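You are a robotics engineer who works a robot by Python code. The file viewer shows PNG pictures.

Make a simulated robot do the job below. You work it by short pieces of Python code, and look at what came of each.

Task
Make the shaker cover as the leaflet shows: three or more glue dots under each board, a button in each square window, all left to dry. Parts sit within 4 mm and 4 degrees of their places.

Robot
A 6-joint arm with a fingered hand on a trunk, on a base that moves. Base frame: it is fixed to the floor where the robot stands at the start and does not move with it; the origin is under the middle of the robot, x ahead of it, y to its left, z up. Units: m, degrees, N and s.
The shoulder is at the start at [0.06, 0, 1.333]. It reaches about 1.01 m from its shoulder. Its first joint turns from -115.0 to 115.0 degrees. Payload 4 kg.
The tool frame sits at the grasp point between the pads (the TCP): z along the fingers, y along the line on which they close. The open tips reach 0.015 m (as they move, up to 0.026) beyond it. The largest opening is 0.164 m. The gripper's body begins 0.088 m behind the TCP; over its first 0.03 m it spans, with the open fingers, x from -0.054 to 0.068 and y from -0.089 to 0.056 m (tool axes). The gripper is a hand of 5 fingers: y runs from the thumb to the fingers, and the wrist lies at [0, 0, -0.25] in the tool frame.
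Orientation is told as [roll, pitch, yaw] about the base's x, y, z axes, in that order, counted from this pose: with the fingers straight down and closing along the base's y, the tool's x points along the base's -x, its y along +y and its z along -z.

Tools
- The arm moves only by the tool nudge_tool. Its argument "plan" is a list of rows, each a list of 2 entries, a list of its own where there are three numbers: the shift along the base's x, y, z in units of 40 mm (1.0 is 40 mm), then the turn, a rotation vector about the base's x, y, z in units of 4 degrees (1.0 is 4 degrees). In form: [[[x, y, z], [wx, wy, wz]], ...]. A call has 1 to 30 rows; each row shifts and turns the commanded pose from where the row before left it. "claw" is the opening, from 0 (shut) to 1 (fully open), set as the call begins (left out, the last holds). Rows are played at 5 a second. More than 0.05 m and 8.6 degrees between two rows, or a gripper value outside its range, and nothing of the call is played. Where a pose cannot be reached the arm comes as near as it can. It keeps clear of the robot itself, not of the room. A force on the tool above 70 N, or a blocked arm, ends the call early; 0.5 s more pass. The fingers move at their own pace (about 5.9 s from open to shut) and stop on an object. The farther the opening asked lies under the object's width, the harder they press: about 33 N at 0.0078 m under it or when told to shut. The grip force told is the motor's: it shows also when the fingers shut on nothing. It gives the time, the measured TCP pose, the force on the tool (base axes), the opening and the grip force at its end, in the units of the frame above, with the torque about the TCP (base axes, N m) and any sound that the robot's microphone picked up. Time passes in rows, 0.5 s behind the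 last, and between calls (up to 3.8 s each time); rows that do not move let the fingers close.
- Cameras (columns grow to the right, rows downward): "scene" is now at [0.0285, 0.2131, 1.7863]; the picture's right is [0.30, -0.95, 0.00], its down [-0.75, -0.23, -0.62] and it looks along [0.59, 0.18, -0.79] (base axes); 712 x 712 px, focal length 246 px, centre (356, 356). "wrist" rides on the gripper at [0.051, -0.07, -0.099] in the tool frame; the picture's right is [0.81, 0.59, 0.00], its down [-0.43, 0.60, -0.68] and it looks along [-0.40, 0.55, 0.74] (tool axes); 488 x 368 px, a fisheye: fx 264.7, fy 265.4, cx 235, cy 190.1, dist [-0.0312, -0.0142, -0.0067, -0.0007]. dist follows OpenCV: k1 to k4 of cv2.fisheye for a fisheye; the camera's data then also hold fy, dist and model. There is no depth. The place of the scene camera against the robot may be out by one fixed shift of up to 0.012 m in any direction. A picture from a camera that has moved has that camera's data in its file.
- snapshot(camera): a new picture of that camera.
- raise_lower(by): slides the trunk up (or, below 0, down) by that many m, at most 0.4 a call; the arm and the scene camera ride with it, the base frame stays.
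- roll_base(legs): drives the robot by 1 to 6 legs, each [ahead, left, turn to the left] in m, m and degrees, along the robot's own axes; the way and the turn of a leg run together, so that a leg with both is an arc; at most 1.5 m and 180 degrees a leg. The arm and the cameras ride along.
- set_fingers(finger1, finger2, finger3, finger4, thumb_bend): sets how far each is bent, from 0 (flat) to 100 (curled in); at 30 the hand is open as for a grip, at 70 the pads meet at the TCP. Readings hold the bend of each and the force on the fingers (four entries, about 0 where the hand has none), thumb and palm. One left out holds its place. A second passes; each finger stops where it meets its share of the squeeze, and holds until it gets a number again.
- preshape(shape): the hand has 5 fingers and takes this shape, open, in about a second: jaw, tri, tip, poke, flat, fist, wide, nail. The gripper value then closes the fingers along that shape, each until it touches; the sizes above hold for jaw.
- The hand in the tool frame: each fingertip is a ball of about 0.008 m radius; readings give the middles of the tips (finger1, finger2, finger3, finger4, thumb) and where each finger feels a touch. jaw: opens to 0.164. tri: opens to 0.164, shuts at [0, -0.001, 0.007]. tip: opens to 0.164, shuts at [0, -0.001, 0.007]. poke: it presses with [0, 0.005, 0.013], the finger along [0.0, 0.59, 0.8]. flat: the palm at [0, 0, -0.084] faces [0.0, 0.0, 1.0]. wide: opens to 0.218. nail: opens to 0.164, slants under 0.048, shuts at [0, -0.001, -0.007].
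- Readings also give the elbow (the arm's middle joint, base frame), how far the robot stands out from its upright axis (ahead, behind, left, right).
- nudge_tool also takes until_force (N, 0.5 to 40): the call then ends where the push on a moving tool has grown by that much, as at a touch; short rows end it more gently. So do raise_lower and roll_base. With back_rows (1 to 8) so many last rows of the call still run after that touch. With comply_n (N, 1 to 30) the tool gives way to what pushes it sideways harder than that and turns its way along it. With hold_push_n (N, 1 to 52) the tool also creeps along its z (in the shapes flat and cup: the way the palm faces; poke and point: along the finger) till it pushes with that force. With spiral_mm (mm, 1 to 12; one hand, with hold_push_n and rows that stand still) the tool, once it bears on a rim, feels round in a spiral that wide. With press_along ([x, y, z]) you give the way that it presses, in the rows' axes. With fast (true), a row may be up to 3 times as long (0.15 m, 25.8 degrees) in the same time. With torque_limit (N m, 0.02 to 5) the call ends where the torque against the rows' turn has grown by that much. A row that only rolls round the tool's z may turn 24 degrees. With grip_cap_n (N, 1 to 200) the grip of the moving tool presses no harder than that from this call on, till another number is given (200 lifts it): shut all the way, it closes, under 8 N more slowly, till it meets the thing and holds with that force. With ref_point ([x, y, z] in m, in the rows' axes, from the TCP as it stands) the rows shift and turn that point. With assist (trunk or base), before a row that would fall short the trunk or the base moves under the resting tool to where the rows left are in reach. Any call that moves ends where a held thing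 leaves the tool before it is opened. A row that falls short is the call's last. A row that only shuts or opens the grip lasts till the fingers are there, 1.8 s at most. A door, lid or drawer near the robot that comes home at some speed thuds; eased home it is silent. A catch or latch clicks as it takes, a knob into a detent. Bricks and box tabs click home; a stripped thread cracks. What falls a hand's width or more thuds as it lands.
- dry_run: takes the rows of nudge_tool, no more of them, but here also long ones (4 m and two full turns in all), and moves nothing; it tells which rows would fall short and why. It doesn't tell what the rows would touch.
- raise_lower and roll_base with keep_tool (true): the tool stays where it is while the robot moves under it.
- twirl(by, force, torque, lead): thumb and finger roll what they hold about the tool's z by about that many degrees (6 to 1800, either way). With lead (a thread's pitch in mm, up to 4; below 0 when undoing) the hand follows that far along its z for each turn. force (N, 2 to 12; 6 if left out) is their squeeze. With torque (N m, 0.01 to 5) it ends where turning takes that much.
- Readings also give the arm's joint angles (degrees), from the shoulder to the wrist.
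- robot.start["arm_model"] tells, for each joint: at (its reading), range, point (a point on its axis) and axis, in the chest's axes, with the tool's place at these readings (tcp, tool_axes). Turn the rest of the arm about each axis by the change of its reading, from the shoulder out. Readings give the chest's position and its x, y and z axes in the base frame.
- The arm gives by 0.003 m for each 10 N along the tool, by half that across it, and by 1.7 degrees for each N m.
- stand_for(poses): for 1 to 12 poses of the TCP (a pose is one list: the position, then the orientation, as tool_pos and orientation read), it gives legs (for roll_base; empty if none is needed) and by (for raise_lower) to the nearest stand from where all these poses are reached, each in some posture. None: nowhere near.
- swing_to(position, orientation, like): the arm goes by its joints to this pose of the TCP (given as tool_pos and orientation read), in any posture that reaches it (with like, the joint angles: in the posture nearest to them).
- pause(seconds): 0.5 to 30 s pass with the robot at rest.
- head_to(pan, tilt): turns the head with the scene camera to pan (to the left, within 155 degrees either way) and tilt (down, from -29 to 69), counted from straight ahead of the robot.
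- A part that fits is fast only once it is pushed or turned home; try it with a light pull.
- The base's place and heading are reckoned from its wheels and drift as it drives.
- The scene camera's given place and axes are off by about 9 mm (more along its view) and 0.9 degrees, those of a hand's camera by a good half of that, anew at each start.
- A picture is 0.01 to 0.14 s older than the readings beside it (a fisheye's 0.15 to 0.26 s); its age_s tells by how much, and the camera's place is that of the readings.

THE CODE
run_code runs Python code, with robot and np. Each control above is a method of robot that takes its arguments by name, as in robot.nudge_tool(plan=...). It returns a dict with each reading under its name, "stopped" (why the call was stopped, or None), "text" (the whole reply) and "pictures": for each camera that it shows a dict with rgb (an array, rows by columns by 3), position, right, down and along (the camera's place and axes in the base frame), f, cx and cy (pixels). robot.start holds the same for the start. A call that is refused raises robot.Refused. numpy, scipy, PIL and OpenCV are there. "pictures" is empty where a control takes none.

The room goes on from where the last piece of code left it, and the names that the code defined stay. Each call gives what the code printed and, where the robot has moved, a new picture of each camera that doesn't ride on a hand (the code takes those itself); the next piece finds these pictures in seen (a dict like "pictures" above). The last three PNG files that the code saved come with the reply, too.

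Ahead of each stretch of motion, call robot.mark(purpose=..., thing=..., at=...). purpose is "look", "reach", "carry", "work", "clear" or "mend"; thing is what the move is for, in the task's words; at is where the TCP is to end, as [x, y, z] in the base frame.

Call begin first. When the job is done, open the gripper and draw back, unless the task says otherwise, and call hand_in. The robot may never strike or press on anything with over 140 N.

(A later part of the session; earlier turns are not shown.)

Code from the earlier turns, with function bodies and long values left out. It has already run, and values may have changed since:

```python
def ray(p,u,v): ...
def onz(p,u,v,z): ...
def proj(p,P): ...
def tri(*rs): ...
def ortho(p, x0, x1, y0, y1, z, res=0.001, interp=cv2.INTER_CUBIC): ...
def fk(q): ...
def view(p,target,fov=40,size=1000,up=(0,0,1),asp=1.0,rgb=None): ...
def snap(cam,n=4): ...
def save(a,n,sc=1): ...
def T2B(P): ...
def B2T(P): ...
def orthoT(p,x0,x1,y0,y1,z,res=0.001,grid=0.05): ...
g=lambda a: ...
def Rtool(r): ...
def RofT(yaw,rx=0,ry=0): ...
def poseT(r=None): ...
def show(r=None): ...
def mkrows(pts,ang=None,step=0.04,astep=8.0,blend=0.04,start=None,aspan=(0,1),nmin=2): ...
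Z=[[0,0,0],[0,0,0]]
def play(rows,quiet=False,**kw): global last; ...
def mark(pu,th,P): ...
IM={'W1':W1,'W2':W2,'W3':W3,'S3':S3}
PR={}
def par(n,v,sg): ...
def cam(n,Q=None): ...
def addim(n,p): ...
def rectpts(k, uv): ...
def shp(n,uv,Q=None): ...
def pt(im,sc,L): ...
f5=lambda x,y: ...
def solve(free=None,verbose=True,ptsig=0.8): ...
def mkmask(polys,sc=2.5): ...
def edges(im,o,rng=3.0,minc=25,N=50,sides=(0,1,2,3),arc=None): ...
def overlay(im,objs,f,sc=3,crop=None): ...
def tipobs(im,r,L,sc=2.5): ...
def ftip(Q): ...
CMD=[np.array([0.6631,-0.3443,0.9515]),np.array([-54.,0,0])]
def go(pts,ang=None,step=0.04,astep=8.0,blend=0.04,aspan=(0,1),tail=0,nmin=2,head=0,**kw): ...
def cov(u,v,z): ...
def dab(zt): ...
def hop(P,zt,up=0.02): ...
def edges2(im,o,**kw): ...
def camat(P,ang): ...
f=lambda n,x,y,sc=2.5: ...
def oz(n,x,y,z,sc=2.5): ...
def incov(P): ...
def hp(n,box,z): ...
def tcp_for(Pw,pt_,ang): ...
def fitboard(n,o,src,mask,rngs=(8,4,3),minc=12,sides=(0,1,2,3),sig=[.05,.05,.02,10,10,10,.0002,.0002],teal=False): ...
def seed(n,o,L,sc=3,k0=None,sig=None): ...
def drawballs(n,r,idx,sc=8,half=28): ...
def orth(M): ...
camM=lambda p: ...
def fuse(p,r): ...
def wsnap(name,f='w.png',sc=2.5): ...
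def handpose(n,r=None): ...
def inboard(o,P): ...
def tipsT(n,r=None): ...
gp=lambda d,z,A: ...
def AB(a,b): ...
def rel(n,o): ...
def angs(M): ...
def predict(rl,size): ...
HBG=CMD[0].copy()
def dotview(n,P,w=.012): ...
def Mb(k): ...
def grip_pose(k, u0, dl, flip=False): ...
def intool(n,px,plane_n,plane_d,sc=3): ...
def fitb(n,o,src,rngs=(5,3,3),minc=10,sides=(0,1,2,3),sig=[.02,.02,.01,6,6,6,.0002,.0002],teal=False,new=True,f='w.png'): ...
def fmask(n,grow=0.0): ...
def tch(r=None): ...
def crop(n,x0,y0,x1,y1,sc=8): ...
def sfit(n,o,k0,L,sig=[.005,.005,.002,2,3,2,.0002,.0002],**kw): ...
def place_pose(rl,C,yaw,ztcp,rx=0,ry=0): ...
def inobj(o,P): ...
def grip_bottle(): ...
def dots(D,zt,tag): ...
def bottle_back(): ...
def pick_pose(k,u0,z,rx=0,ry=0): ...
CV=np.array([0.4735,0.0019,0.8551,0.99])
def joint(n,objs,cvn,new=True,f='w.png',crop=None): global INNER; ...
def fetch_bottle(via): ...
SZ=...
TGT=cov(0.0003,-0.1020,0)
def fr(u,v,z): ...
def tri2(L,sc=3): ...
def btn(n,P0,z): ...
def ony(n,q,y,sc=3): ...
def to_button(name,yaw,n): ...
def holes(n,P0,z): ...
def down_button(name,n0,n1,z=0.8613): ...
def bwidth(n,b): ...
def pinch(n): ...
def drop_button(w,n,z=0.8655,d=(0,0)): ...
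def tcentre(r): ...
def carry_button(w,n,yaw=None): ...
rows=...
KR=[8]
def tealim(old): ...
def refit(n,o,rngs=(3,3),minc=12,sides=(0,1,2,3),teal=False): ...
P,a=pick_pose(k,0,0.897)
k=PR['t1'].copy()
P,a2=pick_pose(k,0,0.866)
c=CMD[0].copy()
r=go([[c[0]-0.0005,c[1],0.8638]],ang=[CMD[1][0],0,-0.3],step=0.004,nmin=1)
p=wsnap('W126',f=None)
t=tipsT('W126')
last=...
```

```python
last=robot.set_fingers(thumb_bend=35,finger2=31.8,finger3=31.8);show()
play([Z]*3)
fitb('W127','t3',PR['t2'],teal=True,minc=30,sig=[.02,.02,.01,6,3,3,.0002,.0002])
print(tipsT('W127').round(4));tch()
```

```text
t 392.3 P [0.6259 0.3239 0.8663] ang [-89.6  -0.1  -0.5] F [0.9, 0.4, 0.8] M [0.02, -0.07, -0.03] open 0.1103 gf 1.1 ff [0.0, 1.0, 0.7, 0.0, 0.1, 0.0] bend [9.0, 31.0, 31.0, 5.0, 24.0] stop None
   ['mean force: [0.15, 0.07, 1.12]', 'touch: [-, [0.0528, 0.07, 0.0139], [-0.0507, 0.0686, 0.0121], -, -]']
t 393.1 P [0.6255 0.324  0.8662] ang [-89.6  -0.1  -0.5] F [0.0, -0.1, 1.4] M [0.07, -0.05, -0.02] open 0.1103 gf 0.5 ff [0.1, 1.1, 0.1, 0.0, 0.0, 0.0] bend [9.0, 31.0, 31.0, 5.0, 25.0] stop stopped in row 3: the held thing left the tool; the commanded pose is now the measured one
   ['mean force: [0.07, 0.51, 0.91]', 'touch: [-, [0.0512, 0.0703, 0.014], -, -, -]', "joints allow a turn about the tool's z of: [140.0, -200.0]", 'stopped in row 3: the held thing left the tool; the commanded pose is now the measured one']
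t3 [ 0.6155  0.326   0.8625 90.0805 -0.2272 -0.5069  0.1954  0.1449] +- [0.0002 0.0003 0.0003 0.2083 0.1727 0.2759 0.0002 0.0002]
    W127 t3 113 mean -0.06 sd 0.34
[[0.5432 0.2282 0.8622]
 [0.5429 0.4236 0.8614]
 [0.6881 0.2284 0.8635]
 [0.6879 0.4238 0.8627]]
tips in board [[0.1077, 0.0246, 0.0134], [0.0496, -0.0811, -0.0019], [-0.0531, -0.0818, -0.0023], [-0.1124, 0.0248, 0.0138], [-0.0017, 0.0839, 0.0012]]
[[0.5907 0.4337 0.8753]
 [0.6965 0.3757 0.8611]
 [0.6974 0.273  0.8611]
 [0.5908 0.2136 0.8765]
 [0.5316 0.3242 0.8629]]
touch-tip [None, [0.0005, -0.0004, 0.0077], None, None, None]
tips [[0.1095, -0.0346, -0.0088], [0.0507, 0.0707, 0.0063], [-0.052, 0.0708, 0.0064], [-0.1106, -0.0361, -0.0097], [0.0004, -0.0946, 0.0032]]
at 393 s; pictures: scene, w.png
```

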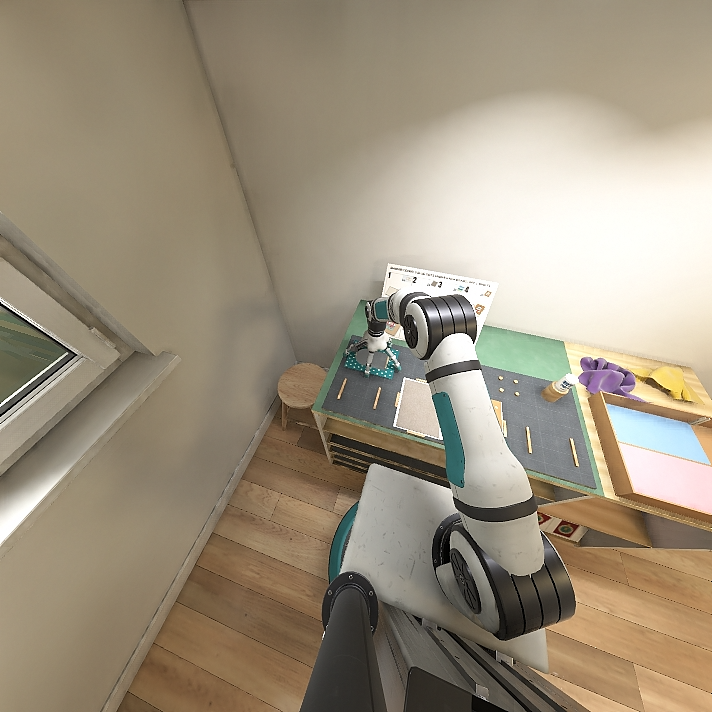

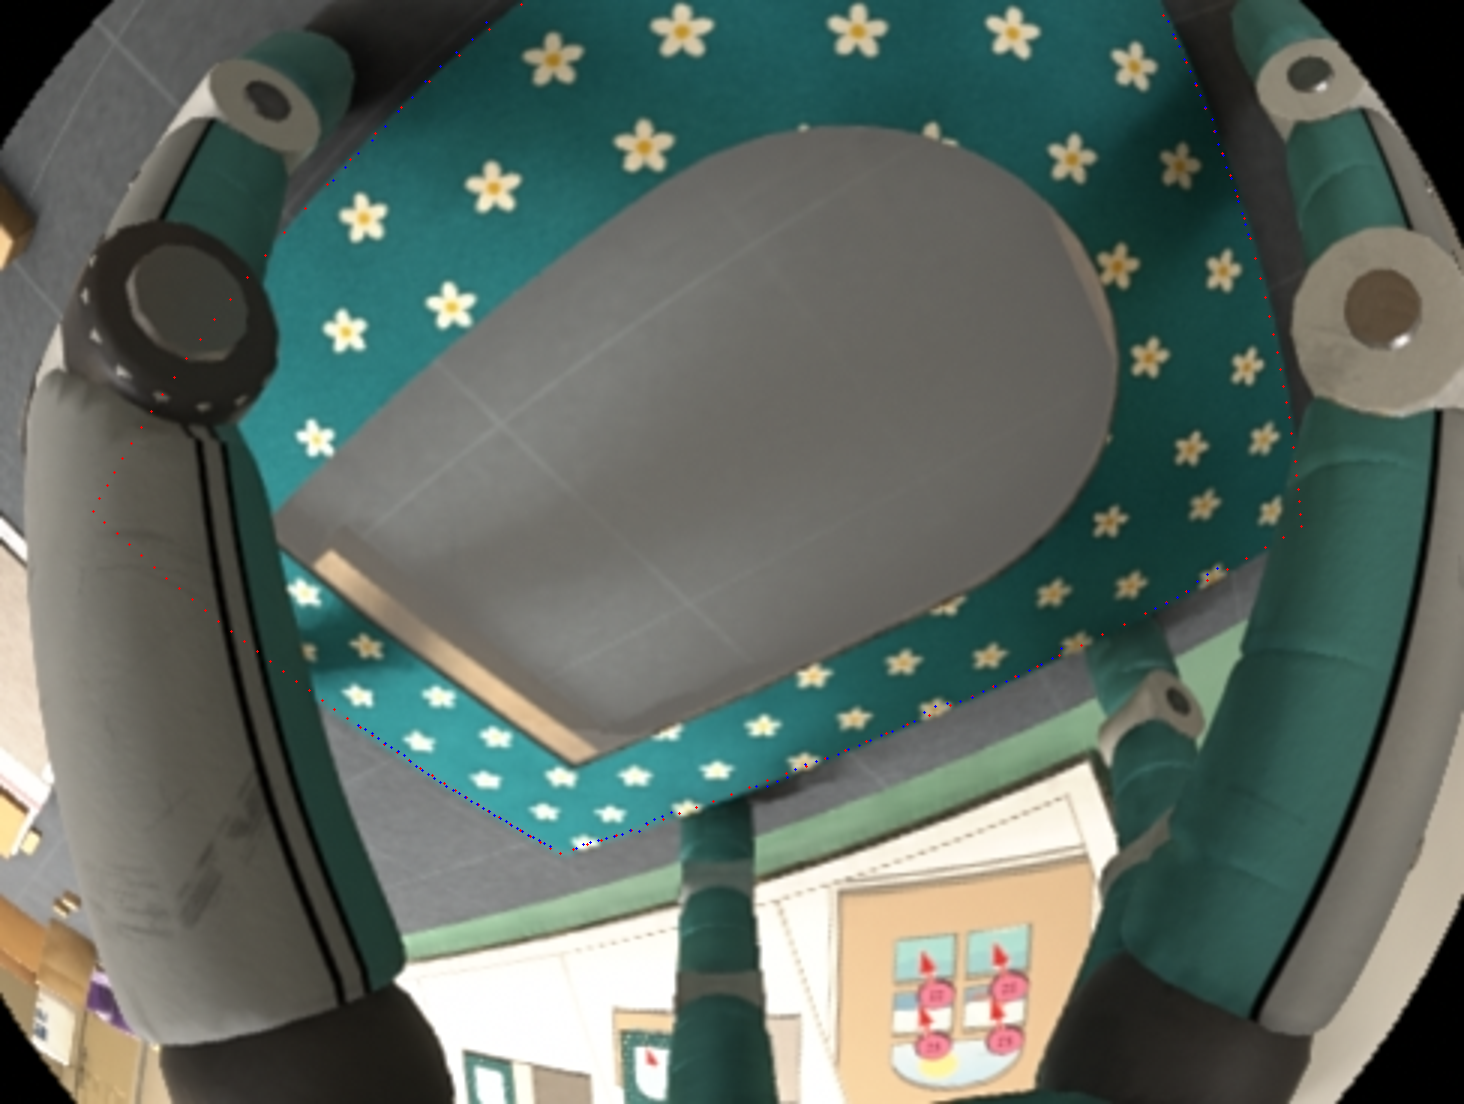

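```python
CMD[:]=list(poseT())
last=robot.set_fingers(thumb_bend=35);show();print(last['fingertips'][4])
for i in range(3):
    f_=last['finger forces']
    if f_[4]>2.0 or last['fingertips'][4][1]>-0.0865: break
    play([Z]*2);print(last['fingertips'][4])
    if last['stopped']: CMD[:]=list(poseT());break
fitb('W128','t4',PR['t3'],teal=True,minc=30,sig=[.02,.02,.01,6,3,3,.0002,.0002])
print(tipsT('W128').round(4));tch()
```

```text
t 394.4 P [0.6256 0.324  0.866 ] ang [-89.6  -0.2  -0.4] F [-0.3, -0.1, 0.5] M [0.07, -0.02, -0.03] open 0.1086 gf 0.2 ff [0.1, 0.6, 0.1, 0.0, 0.0, 0.0] bend [9.0, 31.0, 31.0, 5.0, 31.0] stop None
   ['mean force: [-0.25, -0.06, 0.76]', 'touch: [-, [0.0524, 0.0721, 0.0139], -, -, -]']
[0.0005, -0.0909, 0.0044]
t 395.4 P [0.6256 0.3239 0.866 ] ang [-89.6  -0.2  -0.5] F [0.4, 0.0, 0.2] M [0.01, -0.02, -0.05] open 0.1081 gf 0.9 ff [0.0, 0.9, 0.2, 0.0, 0.2, 0.1] bend [9.0, 31.0, 31.0, 5.0, 32.0] stop None
   ['mean force: [0.08, 0.34, 0.95]', 'touch: [-, [0.0507, 0.0692, 0.0123], -, -, -]', "joints allow a turn about the tool's z of: [140.0, -200.0]"]
[0.0001, -0.0903, 0.005]
t 396.2 P [0.6255 0.3242 0.8663] ang [-89.6  -0.2  -0.5] F [-1.2, 0.6, 0.7] M [0.0, -0.06, 0.08] open 0.1074 gf 2.0 ff [0.0, 0.8, 1.8, 0.0, 2.0, 0.0] bend [9.0, 31.0, 31.0, 5.0, 32.0] stop None
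   ['mean force: [-0.49, 0.1, 1.17]', 'touch: [-, [0.0507, 0.0672, 0.0083], [-0.0523, 0.0652, 0.0073], -, [0.0001, -0.0808, 0.0045]]', "joints allow a turn about the tool's z of: [140.0, -200.0]"]
[-0.001, -0.0875, 0.006]
t 397.0 P [0.6255 0.3237 0.8659] ang [-89.7  -0.2  -0.3] F [0.0, 0.2, 0.4] M [-0.01, -0.04, -0.01] open 0.1071 gf 2.1 ff [0.1, 1.1, 1.0, 0.1, 1.7, 0.0] bend [9.0, 30.0, 31.0, 5.0, 32.0] stop None
   ['mean force: [0.01, 0.27, 1.21]', 'touch: [-, [0.0541, 0.0666, 0.0063], [-0.0503, 0.067, 0.0054], -, [0.0003, -0.0803, 0.0042]]', "joints allow a turn about the tool's z of: [140.0, -200.0]"]
[-0.001, -0.0875, 0.006]
t4 [ 0.6174  0.3258  0.862  91.0535 -0.1956 -0.3863  0.1954  0.1449] +- [0.0002 0.0003 0.0003 0.203  0.166  0.3098 0.0002 0.0002]
    W128 t4 106 mean -0.06 sd 0.33
[[0.5467 0.2268 0.8618]
 [0.5431 0.4222 0.8611]
 [0.6916 0.2294 0.8628]
 [0.6881 0.4248 0.8621]]
tips in board [[0.1077, 0.0243, 0.0131], [0.0517, -0.0808, -0.0012], [-0.0529, -0.0807, -0.0028], [-0.1124, 0.0286, 0.0138], [-0.0021, 0.0786, -0.0017]]
[[0.591  0.433  0.8745]
 [0.6972 0.379  0.8611]
 [0.6991 0.2744 0.8599]
 [0.5908 0.2129 0.876 ]
 [0.5388 0.3222 0.8597]]
touch-tip [None, [-0.0008, -0.0046, 0.001], [-0.0006, -0.0055, -0.0014], None, [0.0013, 0.0072, -0.0018]]
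tips [[0.1095, -0.0346, -0.0088], [0.0549, 0.0712, 0.0053], [-0.0497, 0.0725, 0.0068], [-0.1106, -0.0361, -0.0097], [-0.001, -0.0875, 0.006]]
at 397 s; pictures: scene, w.png
```

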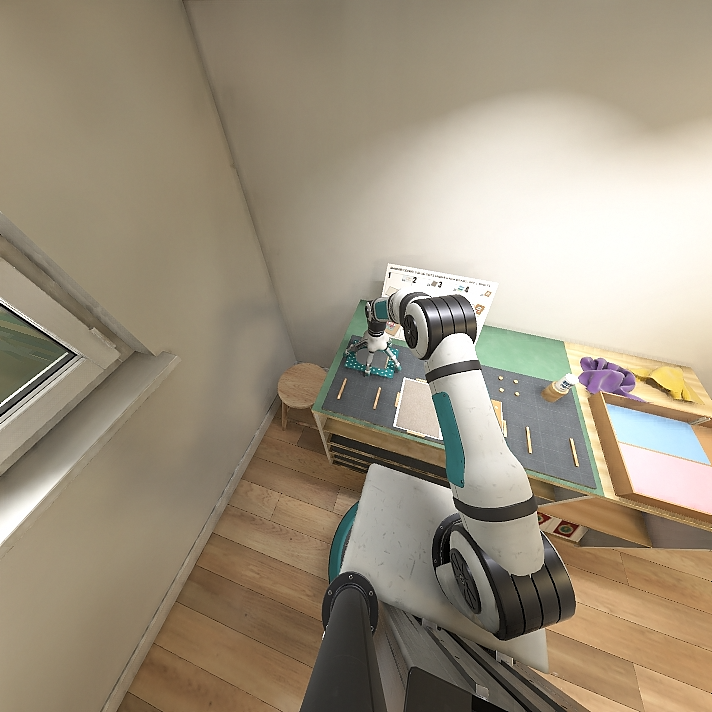

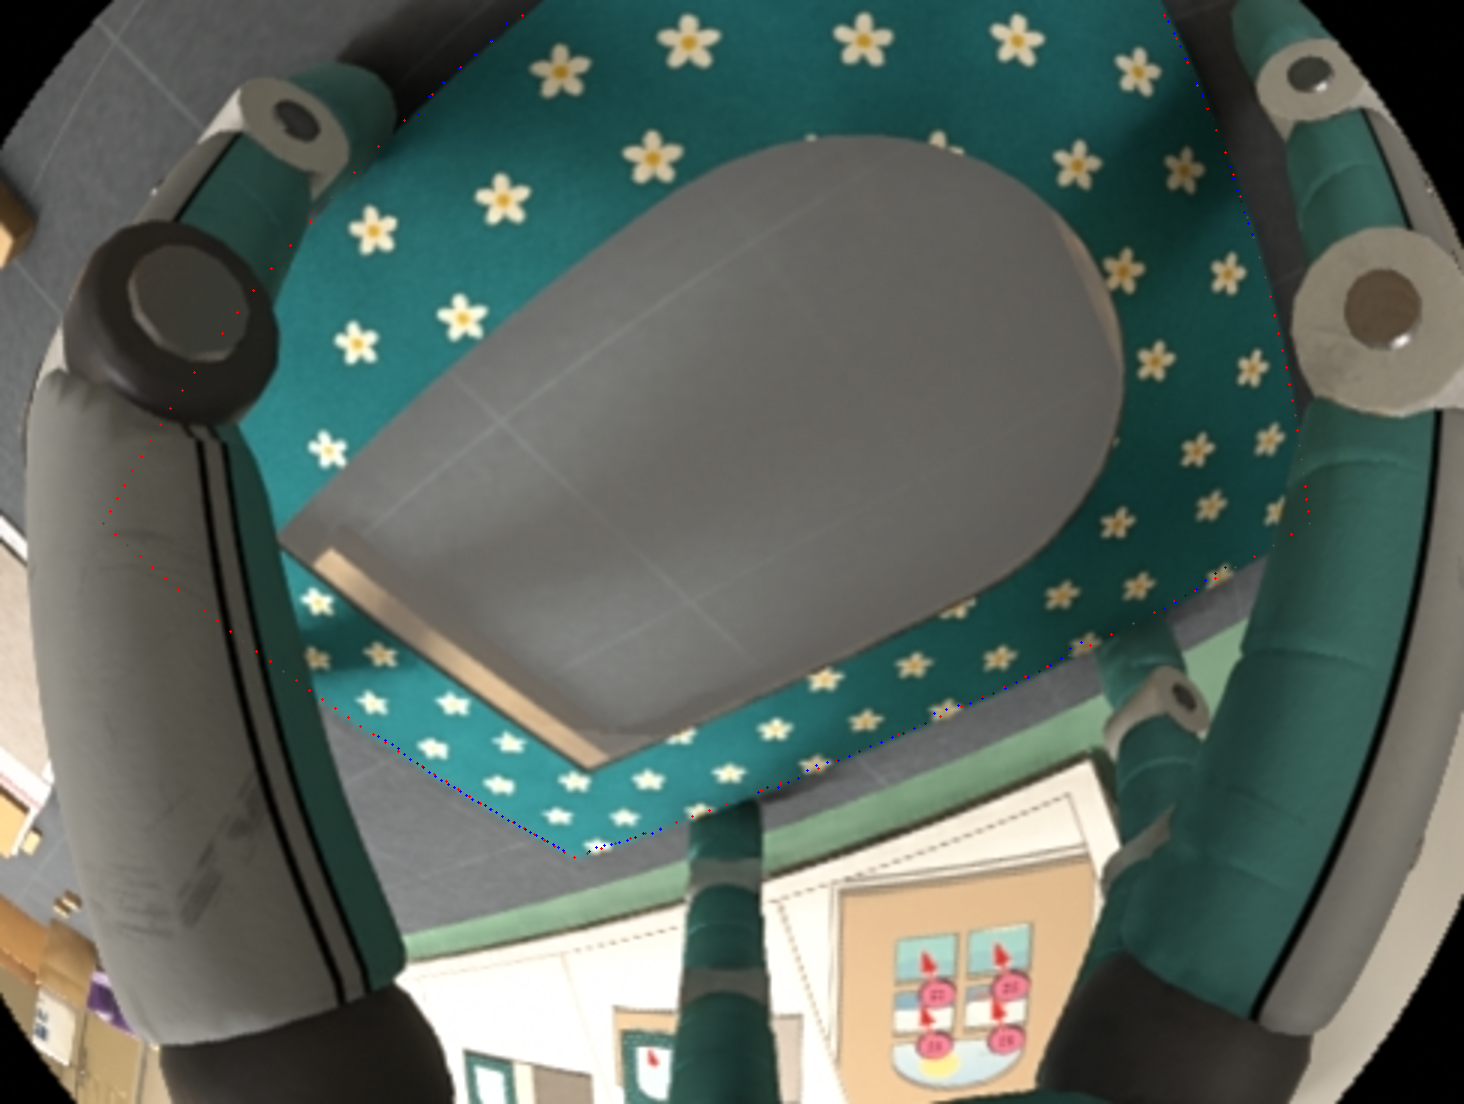

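```python
TGT=cov(0.0003,-0.1018);print(TGT,CV)
mark('carry','teal front board',[TGT[0],TGT[1]-0.008,0.870])
c=CMD[0].copy()
rows=[Z]+[[[0,0,d/0.04],[0,0,0]] for d in (0.002,0.003,0.005,0.008)]+[Z]
r=play(rows);CMD[0]=c+[0,0,0.018]
if r['stopped']: CMD[:]=list(poseT())
k=PR['t4'].copy();k[2]+=0.016
fitb('W129','t5',k,teal=True,minc=30,sig=[.02,.02,.01,6,6,6,.0002,.0002])
print(tipsT('W129').round(4));tch()
```

```text
Traceback (most recent call last):
  File "code186", line 1, in <module>
    TGT=cov(0.0003,-0.1018);print(TGT,CV)
TypeError: cov() missing 1 required positional argument: 'z'
at 397 s; pictures: none, as the robot has not moved
```

```python
TGT=cov(0.0003,-0.1018,0.863);print(TGT,CV)
mark('carry','teal front board',[TGT[0],TGT[1]-0.008,0.870])
c=CMD[0].copy()
rows=[Z]+[[[0,0,d/0.04],[0,0,0]] for d in (0.002,0.003,0.005,0.008)]+[Z]
r=play(rows);CMD[0]=c+[0,0,0.018]
if r['stopped']: CMD[:]=list(poseT())
k=PR['t4'].copy();k[2]+=0.016
fitb('W129','t5',k,teal=True,minc=30,sig=[.02,.02,.01,6,6,6,.0002,.0002])
print(tipsT('W129').round(4));tch()
```

```text
[ 0.47555885 -0.09987962  0.863     ] [0.4735 0.0019 0.8551 0.99  ]
t 398.4 P [0.6252 0.3227 0.8839] ang [-89.6  -0.1  -0.3] F [-1.4, 0.4, 0.0] M [-0.03, -0.01, 0.01] open 0.1071 gf 1.8 ff [0.1, 1.1, 0.8, 0.0, 1.9, 0.1] bend [9.0, 31.0, 31.0, 5.0, 33.0] stop None
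   ['touch: [-, [0.0534, 0.0623, 0.0043], [-0.0515, 0.0652, 0.0041], -, [0.0001, -0.0808, 0.004]]', "joints allow a turn about the tool's z of: [140.0, -200.0]"]
t5 [ 0.6164  0.3253  0.8807 90.9526 -0.1726 -0.0298  0.1954  0.145 ] +- [0.0002 0.0003 0.0003 0.2044 0.1657 0.3148 0.0002 0.0002]
    W129 t5 104 mean -0.06 sd 0.29
[[0.5455 0.2264 0.881 ]
 [0.5423 0.4218 0.8804]
 [0.6905 0.2288 0.881 ]
 [0.6872 0.4242 0.8804]]
tips in board [[0.108, 0.0244, 0.0126], [0.0503, -0.0807, -0.0018], [-0.0537, -0.0812, -0.0013], [-0.1121, 0.0281, 0.0132], [-0.0019, 0.0783, -0.0026]]
[[0.5902 0.4329 0.893 ]
 [0.6963 0.3769 0.8788]
 [0.6985 0.2729 0.8796]
 [0.5902 0.2128 0.8942]
 [0.5381 0.322  0.8781]]
touch-tip [None, [0.0006, -0.0087, -0.0017], [-0.0003, -0.0073, -0.0013], None, [0.0011, 0.0067, -0.002]]
tips [[0.1095, -0.0346, -0.0088], [0.0528, 0.071, 0.006], [-0.0512, 0.0725, 0.0054], [-0.1106, -0.0361, -0.0097], [-0.001, -0.0875, 0.006]]
at 398 s; pictures: scene, w.png
```

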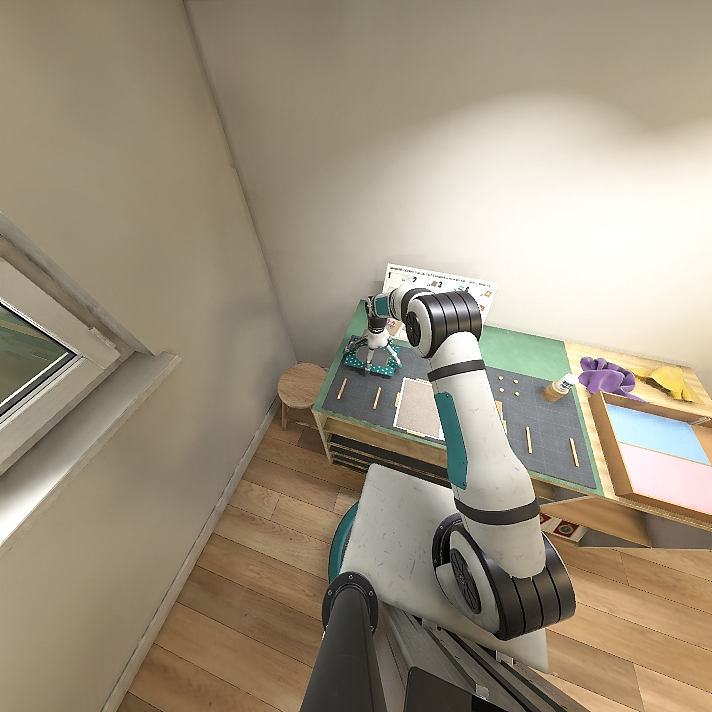

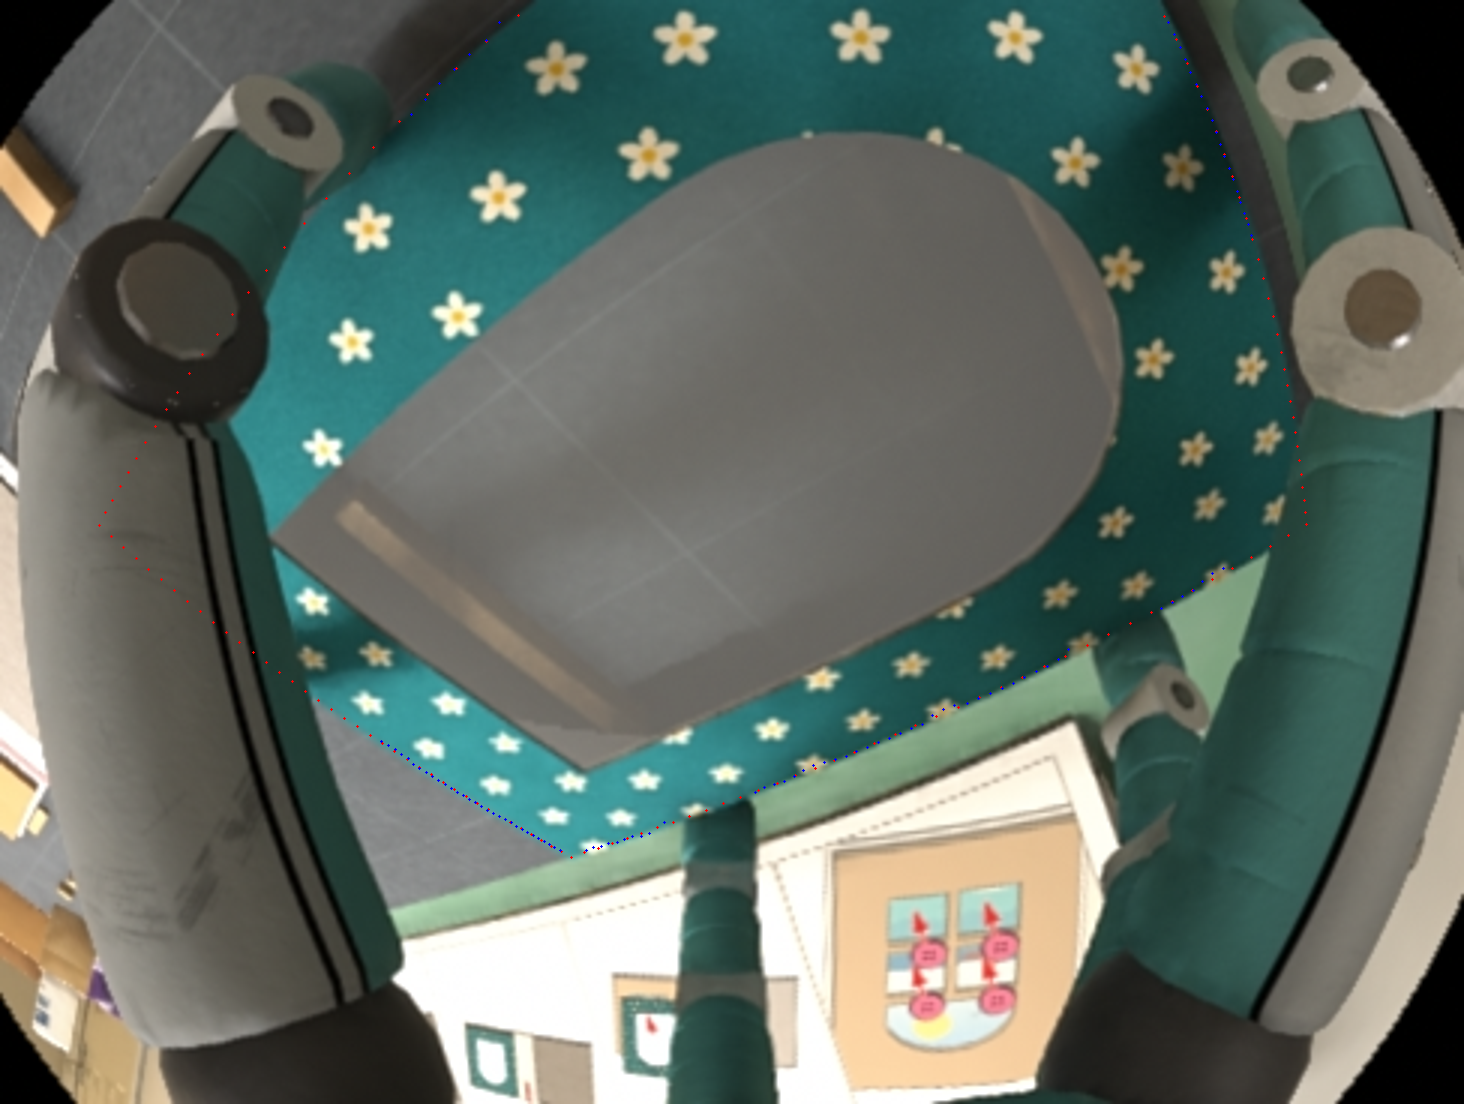

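```python
RL=rel('W129','t5')
P,a=place_pose(RL,TGT,CV[3],0.881,rx=1.3);print(P,a)
c=CMD[0].copy()
r=go([[c[0]-0.01,c[1]-0.015,0.897],[P[0]+0.008,P[1]+0.025,0.897],P],ang=a,step=0.032,astep=7,blend=0.02,aspan=(0.05,0.92),tail=1)
if r['stopped']: CMD[:]=list(poseT())
fitb('W130','t6',predict(RL,SZ),teal=True,minc=30,sig=[.02,.02,.01,6,6,6,.0002,.0002])
print('pred',predict(RL,SZ).round(4));print(tipsT('W130').round(4));tch()
save(IM['W130']['rgb'],'raw.png',2.5)
```

```text
[ 0.47300947 -0.10838406  0.881     ] [np.float64(-179.58135253905374), 1.3, 0]
t 402.7 P [ 0.4727 -0.1093  0.883 ] ang [-179.4    1.2    0. ] F [0.0, 0.2, -0.1] M [-0.02, 0.0, -0.02] open 0.1071 gf 1.5 ff [0.0, 1.0, 0.7, 0.0, 1.9, 0.0] bend [9.0, 31.0, 31.0, 5.0, 33.0] stop None
   ['touch: [-, [0.0528, 0.0639, 0.0043], [-0.0506, 0.0645, 0.0034], -, [0.0008, -0.0804, 0.0043]]', "joints allow a turn about the tool's z of: [100.0, -240.0]"]
t6 [ 0.4745 -0.1012  0.8803  1.2218  1.2653 -0.1516  0.1953  0.1451] +- [0.0003 0.0002 0.0003 0.1979 0.3054 0.171  0.0002 0.0002]
    W130 t6 105 mean 0.03 sd 0.47
[[ 0.3754 -0.0307  0.8816]
 [ 0.5706 -0.0266  0.8822]
 [ 0.3785 -0.1758  0.8784]
 [ 0.5737 -0.1716  0.879 ]]
tips in board [[0.1085, 0.0245, 0.0127], [0.0506, -0.0805, -0.002], [-0.0534, -0.0808, -0.0011], [-0.1116, 0.0284, 0.014], [-0.0014, 0.0786, -0.0019]]
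pred [ 0.4752 -0.1008  0.8804  1.1713  1.4595  0.1049  0.1953  0.1451]
[[ 0.5825 -0.0747  0.8938]
 [ 0.5268 -0.1805  0.8767]
 [ 0.4229 -0.1831  0.8772]
 [ 0.3624 -0.0754  0.8946]
 [ 0.4715 -0.0226  0.8801]]
touch-tip [None, [0.0, -0.0071, -0.0017], [0.0006, -0.008, -0.002], None, [0.0018, 0.0071, -0.0017]]
tips [[0.1095, -0.0346, -0.0088], [0.0528, 0.071, 0.006], [-0.0512, 0.0725, 0.0054], [-0.1106, -0.0361, -0.0097], [-0.001, -0.0875, 0.006]]
at 403 s; pictures: scene, w.png, raw.png
```

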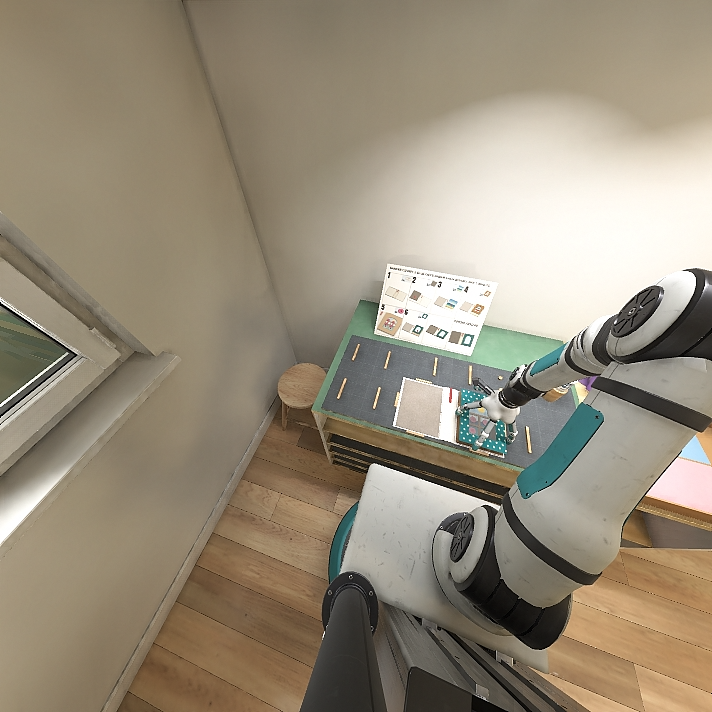

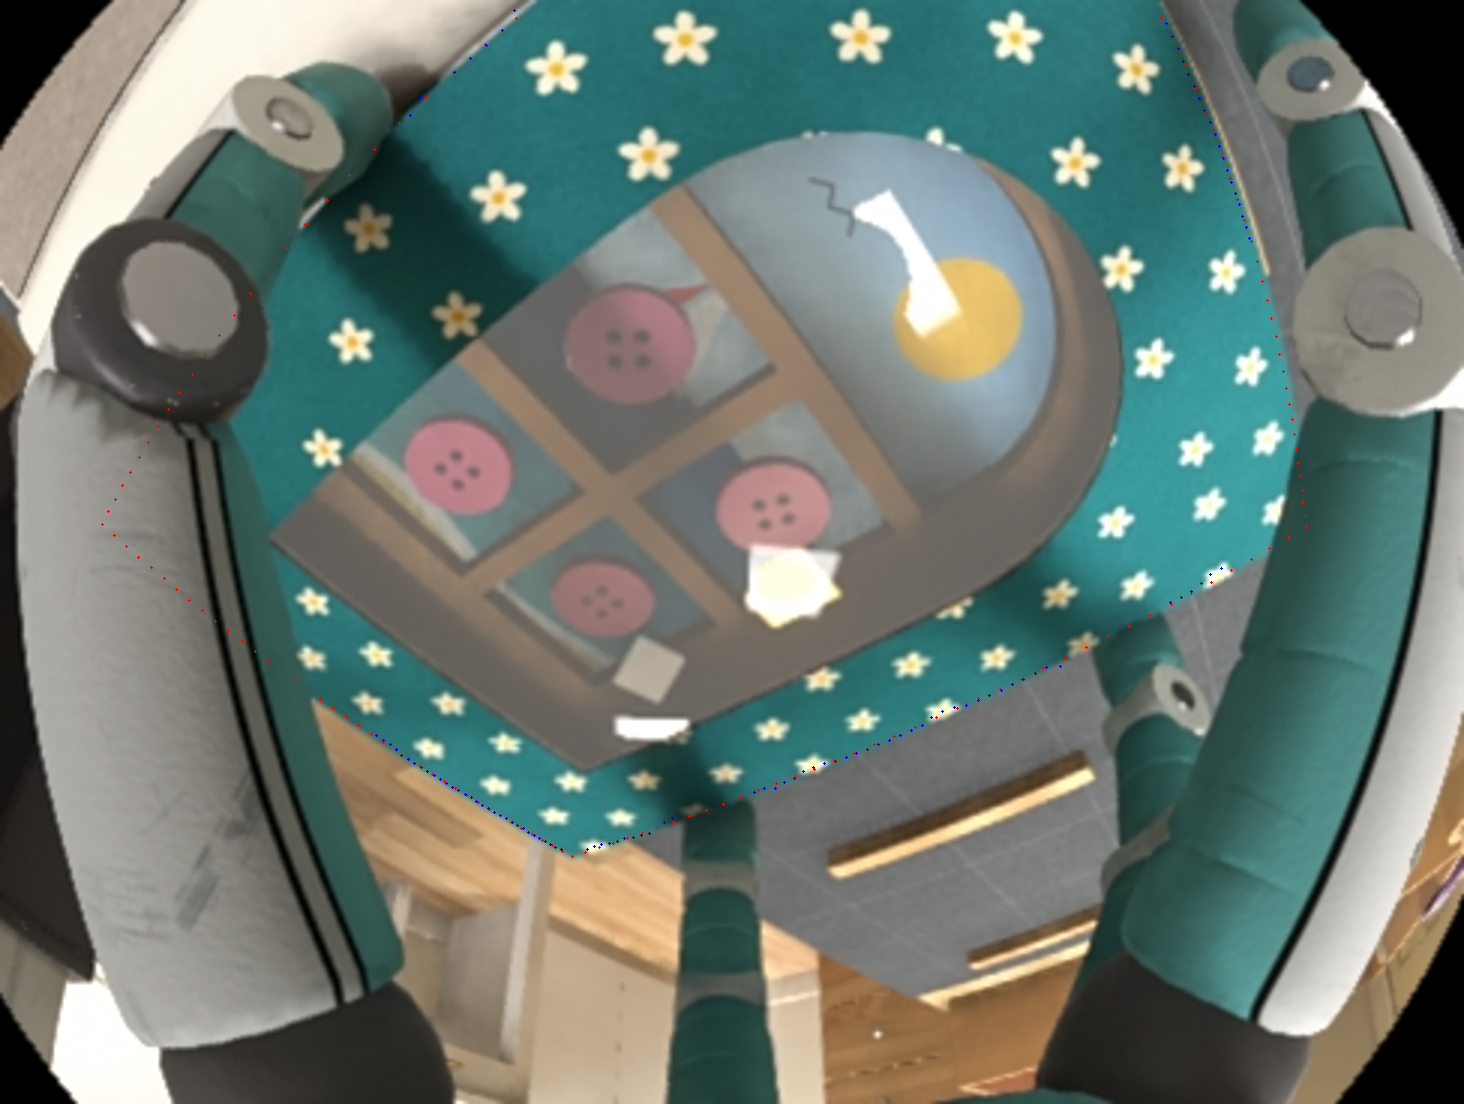

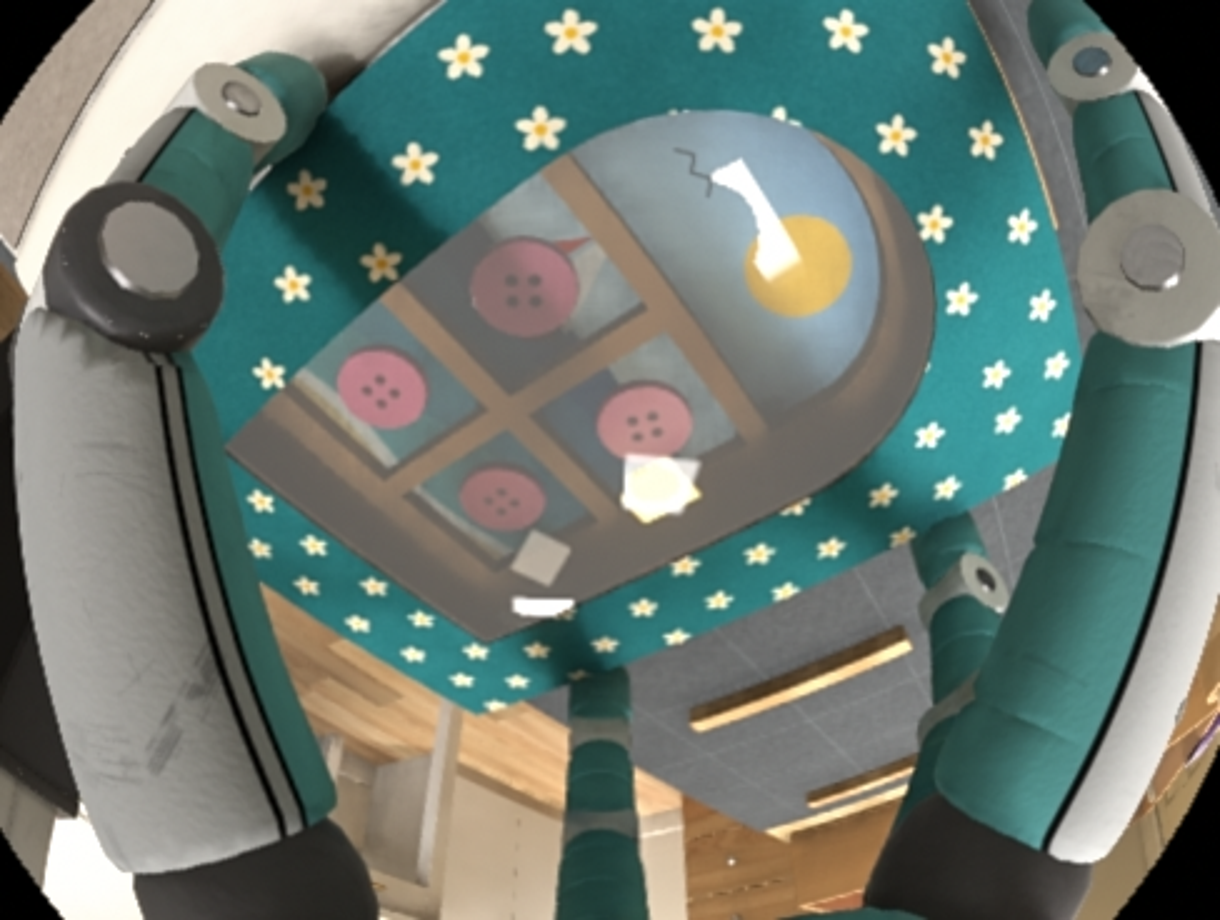

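```python
c=CMD[0].copy()
r=go([[c[0]+0.0004,c[1]+0.0004,0.8692]],step=0.004,tail=1)
if r['stopped']: CMD[:]=list(poseT())
fitb('W131','t7',predict(RL,SZ),teal=True,minc=30,sig=[.02,.02,.01,6,6,6,.0002,.0002])
print('pred',predict(RL,SZ).round(4));print(tipsT('W131').round(4));tch()
```

```text
t 404.0 P [ 0.4737 -0.1081  0.869 ] ang [-179.4    1.2    0. ] F [-0.2, -0.1, 0.2] M [-0.02, -0.06, 0.02] open 0.1071 gf 1.7 ff [0.0, 1.5, 1.2, 0.0, 1.8, 0.1] bend [9.0, 31.0, 31.0, 5.0, 33.0] stop None
   ['touch: [-, [0.0531, 0.0655, 0.0059], [-0.0517, 0.0666, 0.0064], -, [-0.0002, -0.0813, 0.0043]]', "joints allow a turn about the tool's z of: [100.0, -240.0]"]
t7 [ 0.4765 -0.1004  0.8653  1.0863  1.1906  0.1877  0.1953  0.1451] +- [0.0003 0.0002 0.0003 0.1982 0.2967 0.168  0.0002 0.0002]
    W131 t7 105 mean 0.01 sd 0.29
[[ 0.3775 -0.0297  0.8671]
 [ 0.5727 -0.026   0.8665]
 [ 0.3802 -0.1748  0.864 ]
 [ 0.5755 -0.1711  0.8635]]
tips in board [[0.1079, 0.0247, 0.0137], [0.0503, -0.0804, -0.0013], [-0.0537, -0.081, -0.0012], [-0.1122, 0.0281, 0.0137], [-0.0021, 0.0786, -0.0015]]
pred [ 0.4762 -0.0996  0.8664  1.1713  1.4595  0.1049  0.1953  0.1451]
[[ 0.5839 -0.0739  0.8792]
 [ 0.5283 -0.1798  0.8621]
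 [ 0.4243 -0.1823  0.8626]
 [ 0.3638 -0.0747  0.8799]
 [ 0.4729 -0.0219  0.8654]]
touch-tip [None, [0.0003, -0.0055, -0.0001], [-0.0005, -0.0059, 0.001], None, [0.0008, 0.0062, -0.0017]]
tips [[0.1095, -0.0346, -0.0088], [0.0528, 0.071, 0.006], [-0.0512, 0.0725, 0.0054], [-0.1106, -0.0361, -0.0097], [-0.001, -0.0875, 0.006]]
at 404 s; pictures: scene, w.png
```

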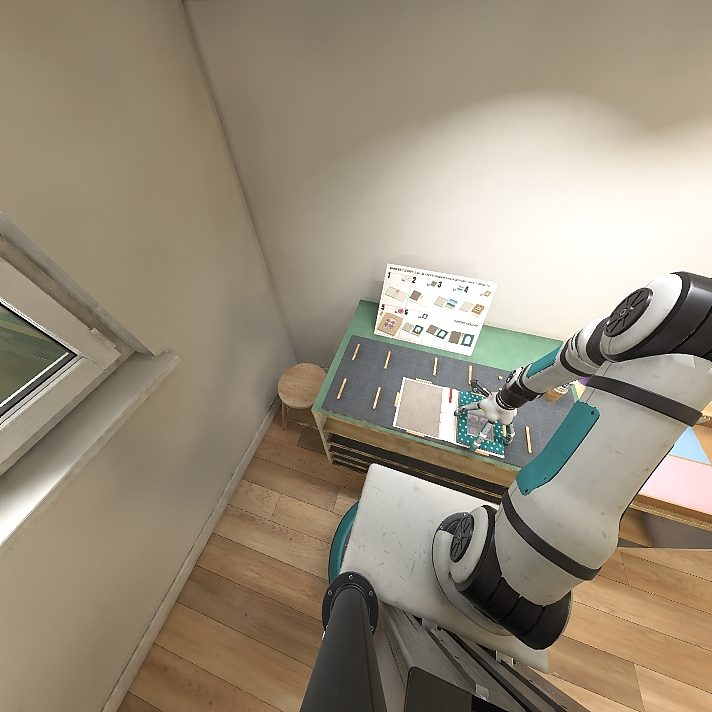

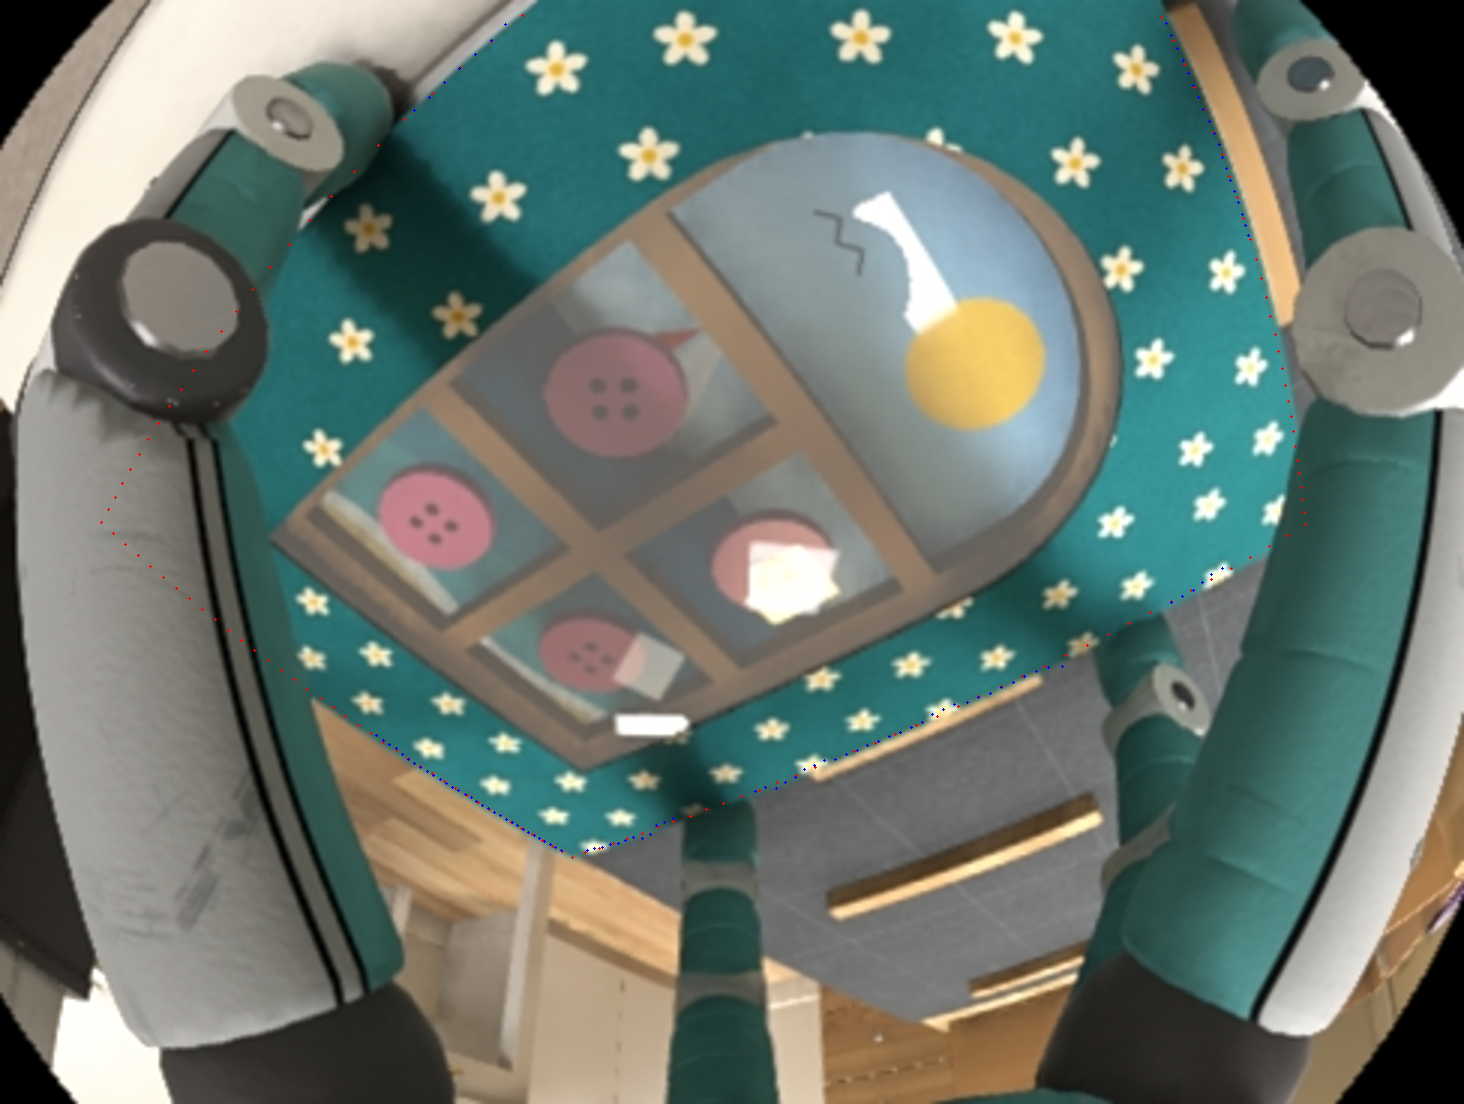

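```python
c=CMD[0].copy()
mark('clear','teal front board',[0.505,-0.125,0.96])
r=play([Z]*4,claw=1.0)
if r['stopped']: CMD[:]=list(poseT())
k=PR['t7'].copy();k[2]=0.8635;k[4:6]=0
fitb('W132','t8',k,teal=True,minc=30,sig=[.02,.02,.01,6,6,6,.0002,.0002])
print(tipsT('W132').round(4));tch()
```

```text
t 404.9 P [ 0.4736 -0.1078  0.8681] ang [-179.4    1.2    0. ] F [-0.3, -0.5, 0.3] M [0.04, 0.0, 0.01] open 0.1599 gf 0.1 ff [0.0, 0.1, 0.1, 0.0, 0.4, 0.0] bend [10.0, 29.0, 29.0, 8.0, 32.0] stop None
   ['mean force: [-0.02, 0.12, 0.68]', 'touch: [-, -, -, -, [-0.0038, -0.0961, 0.0103]]', "joints allow a turn about the tool's z of: [100.0, -240.0]"]
t8 [ 0.4765 -0.1002  0.8618  0.8098 -0.3976  0.4812  0.1953  0.1451] +- [0.0003 0.0002 0.0003 0.1926 0.2921 0.1747 0.0002 0.0002]
    W132 t8 110 mean -0.03 sd 0.30
[[ 0.3778 -0.029   0.8621]
 [ 0.5731 -0.0263  0.8605]
 [ 0.3799 -0.1741  0.8631]
 [ 0.5751 -0.1714  0.8615]]
tips in board [[0.1062, 0.0252, 0.018], [0.0515, -0.0825, 0.0003], [-0.0557, -0.0833, -0.0012], [-0.1132, 0.0272, 0.017], [-0.0034, 0.0807, 0.0057]]
[[ 0.5825 -0.0734  0.8788]
 [ 0.5291 -0.182   0.8622]
 [ 0.4219 -0.1842  0.8617]
 [ 0.3631 -0.0745  0.8796]
 [ 0.472  -0.0195  0.867 ]]
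touch-tip [None, None, None, None, [-0.0027, -0.0064, 0.0061]]
tips [[0.1088, -0.0349, -0.0087], [0.0543, 0.0735, 0.0055], [-0.0529, 0.0746, 0.0059], [-0.1106, -0.0361, -0.0097], [-0.0011, -0.0897, 0.0042]]
at 405 s; pictures: scene, w.png
```

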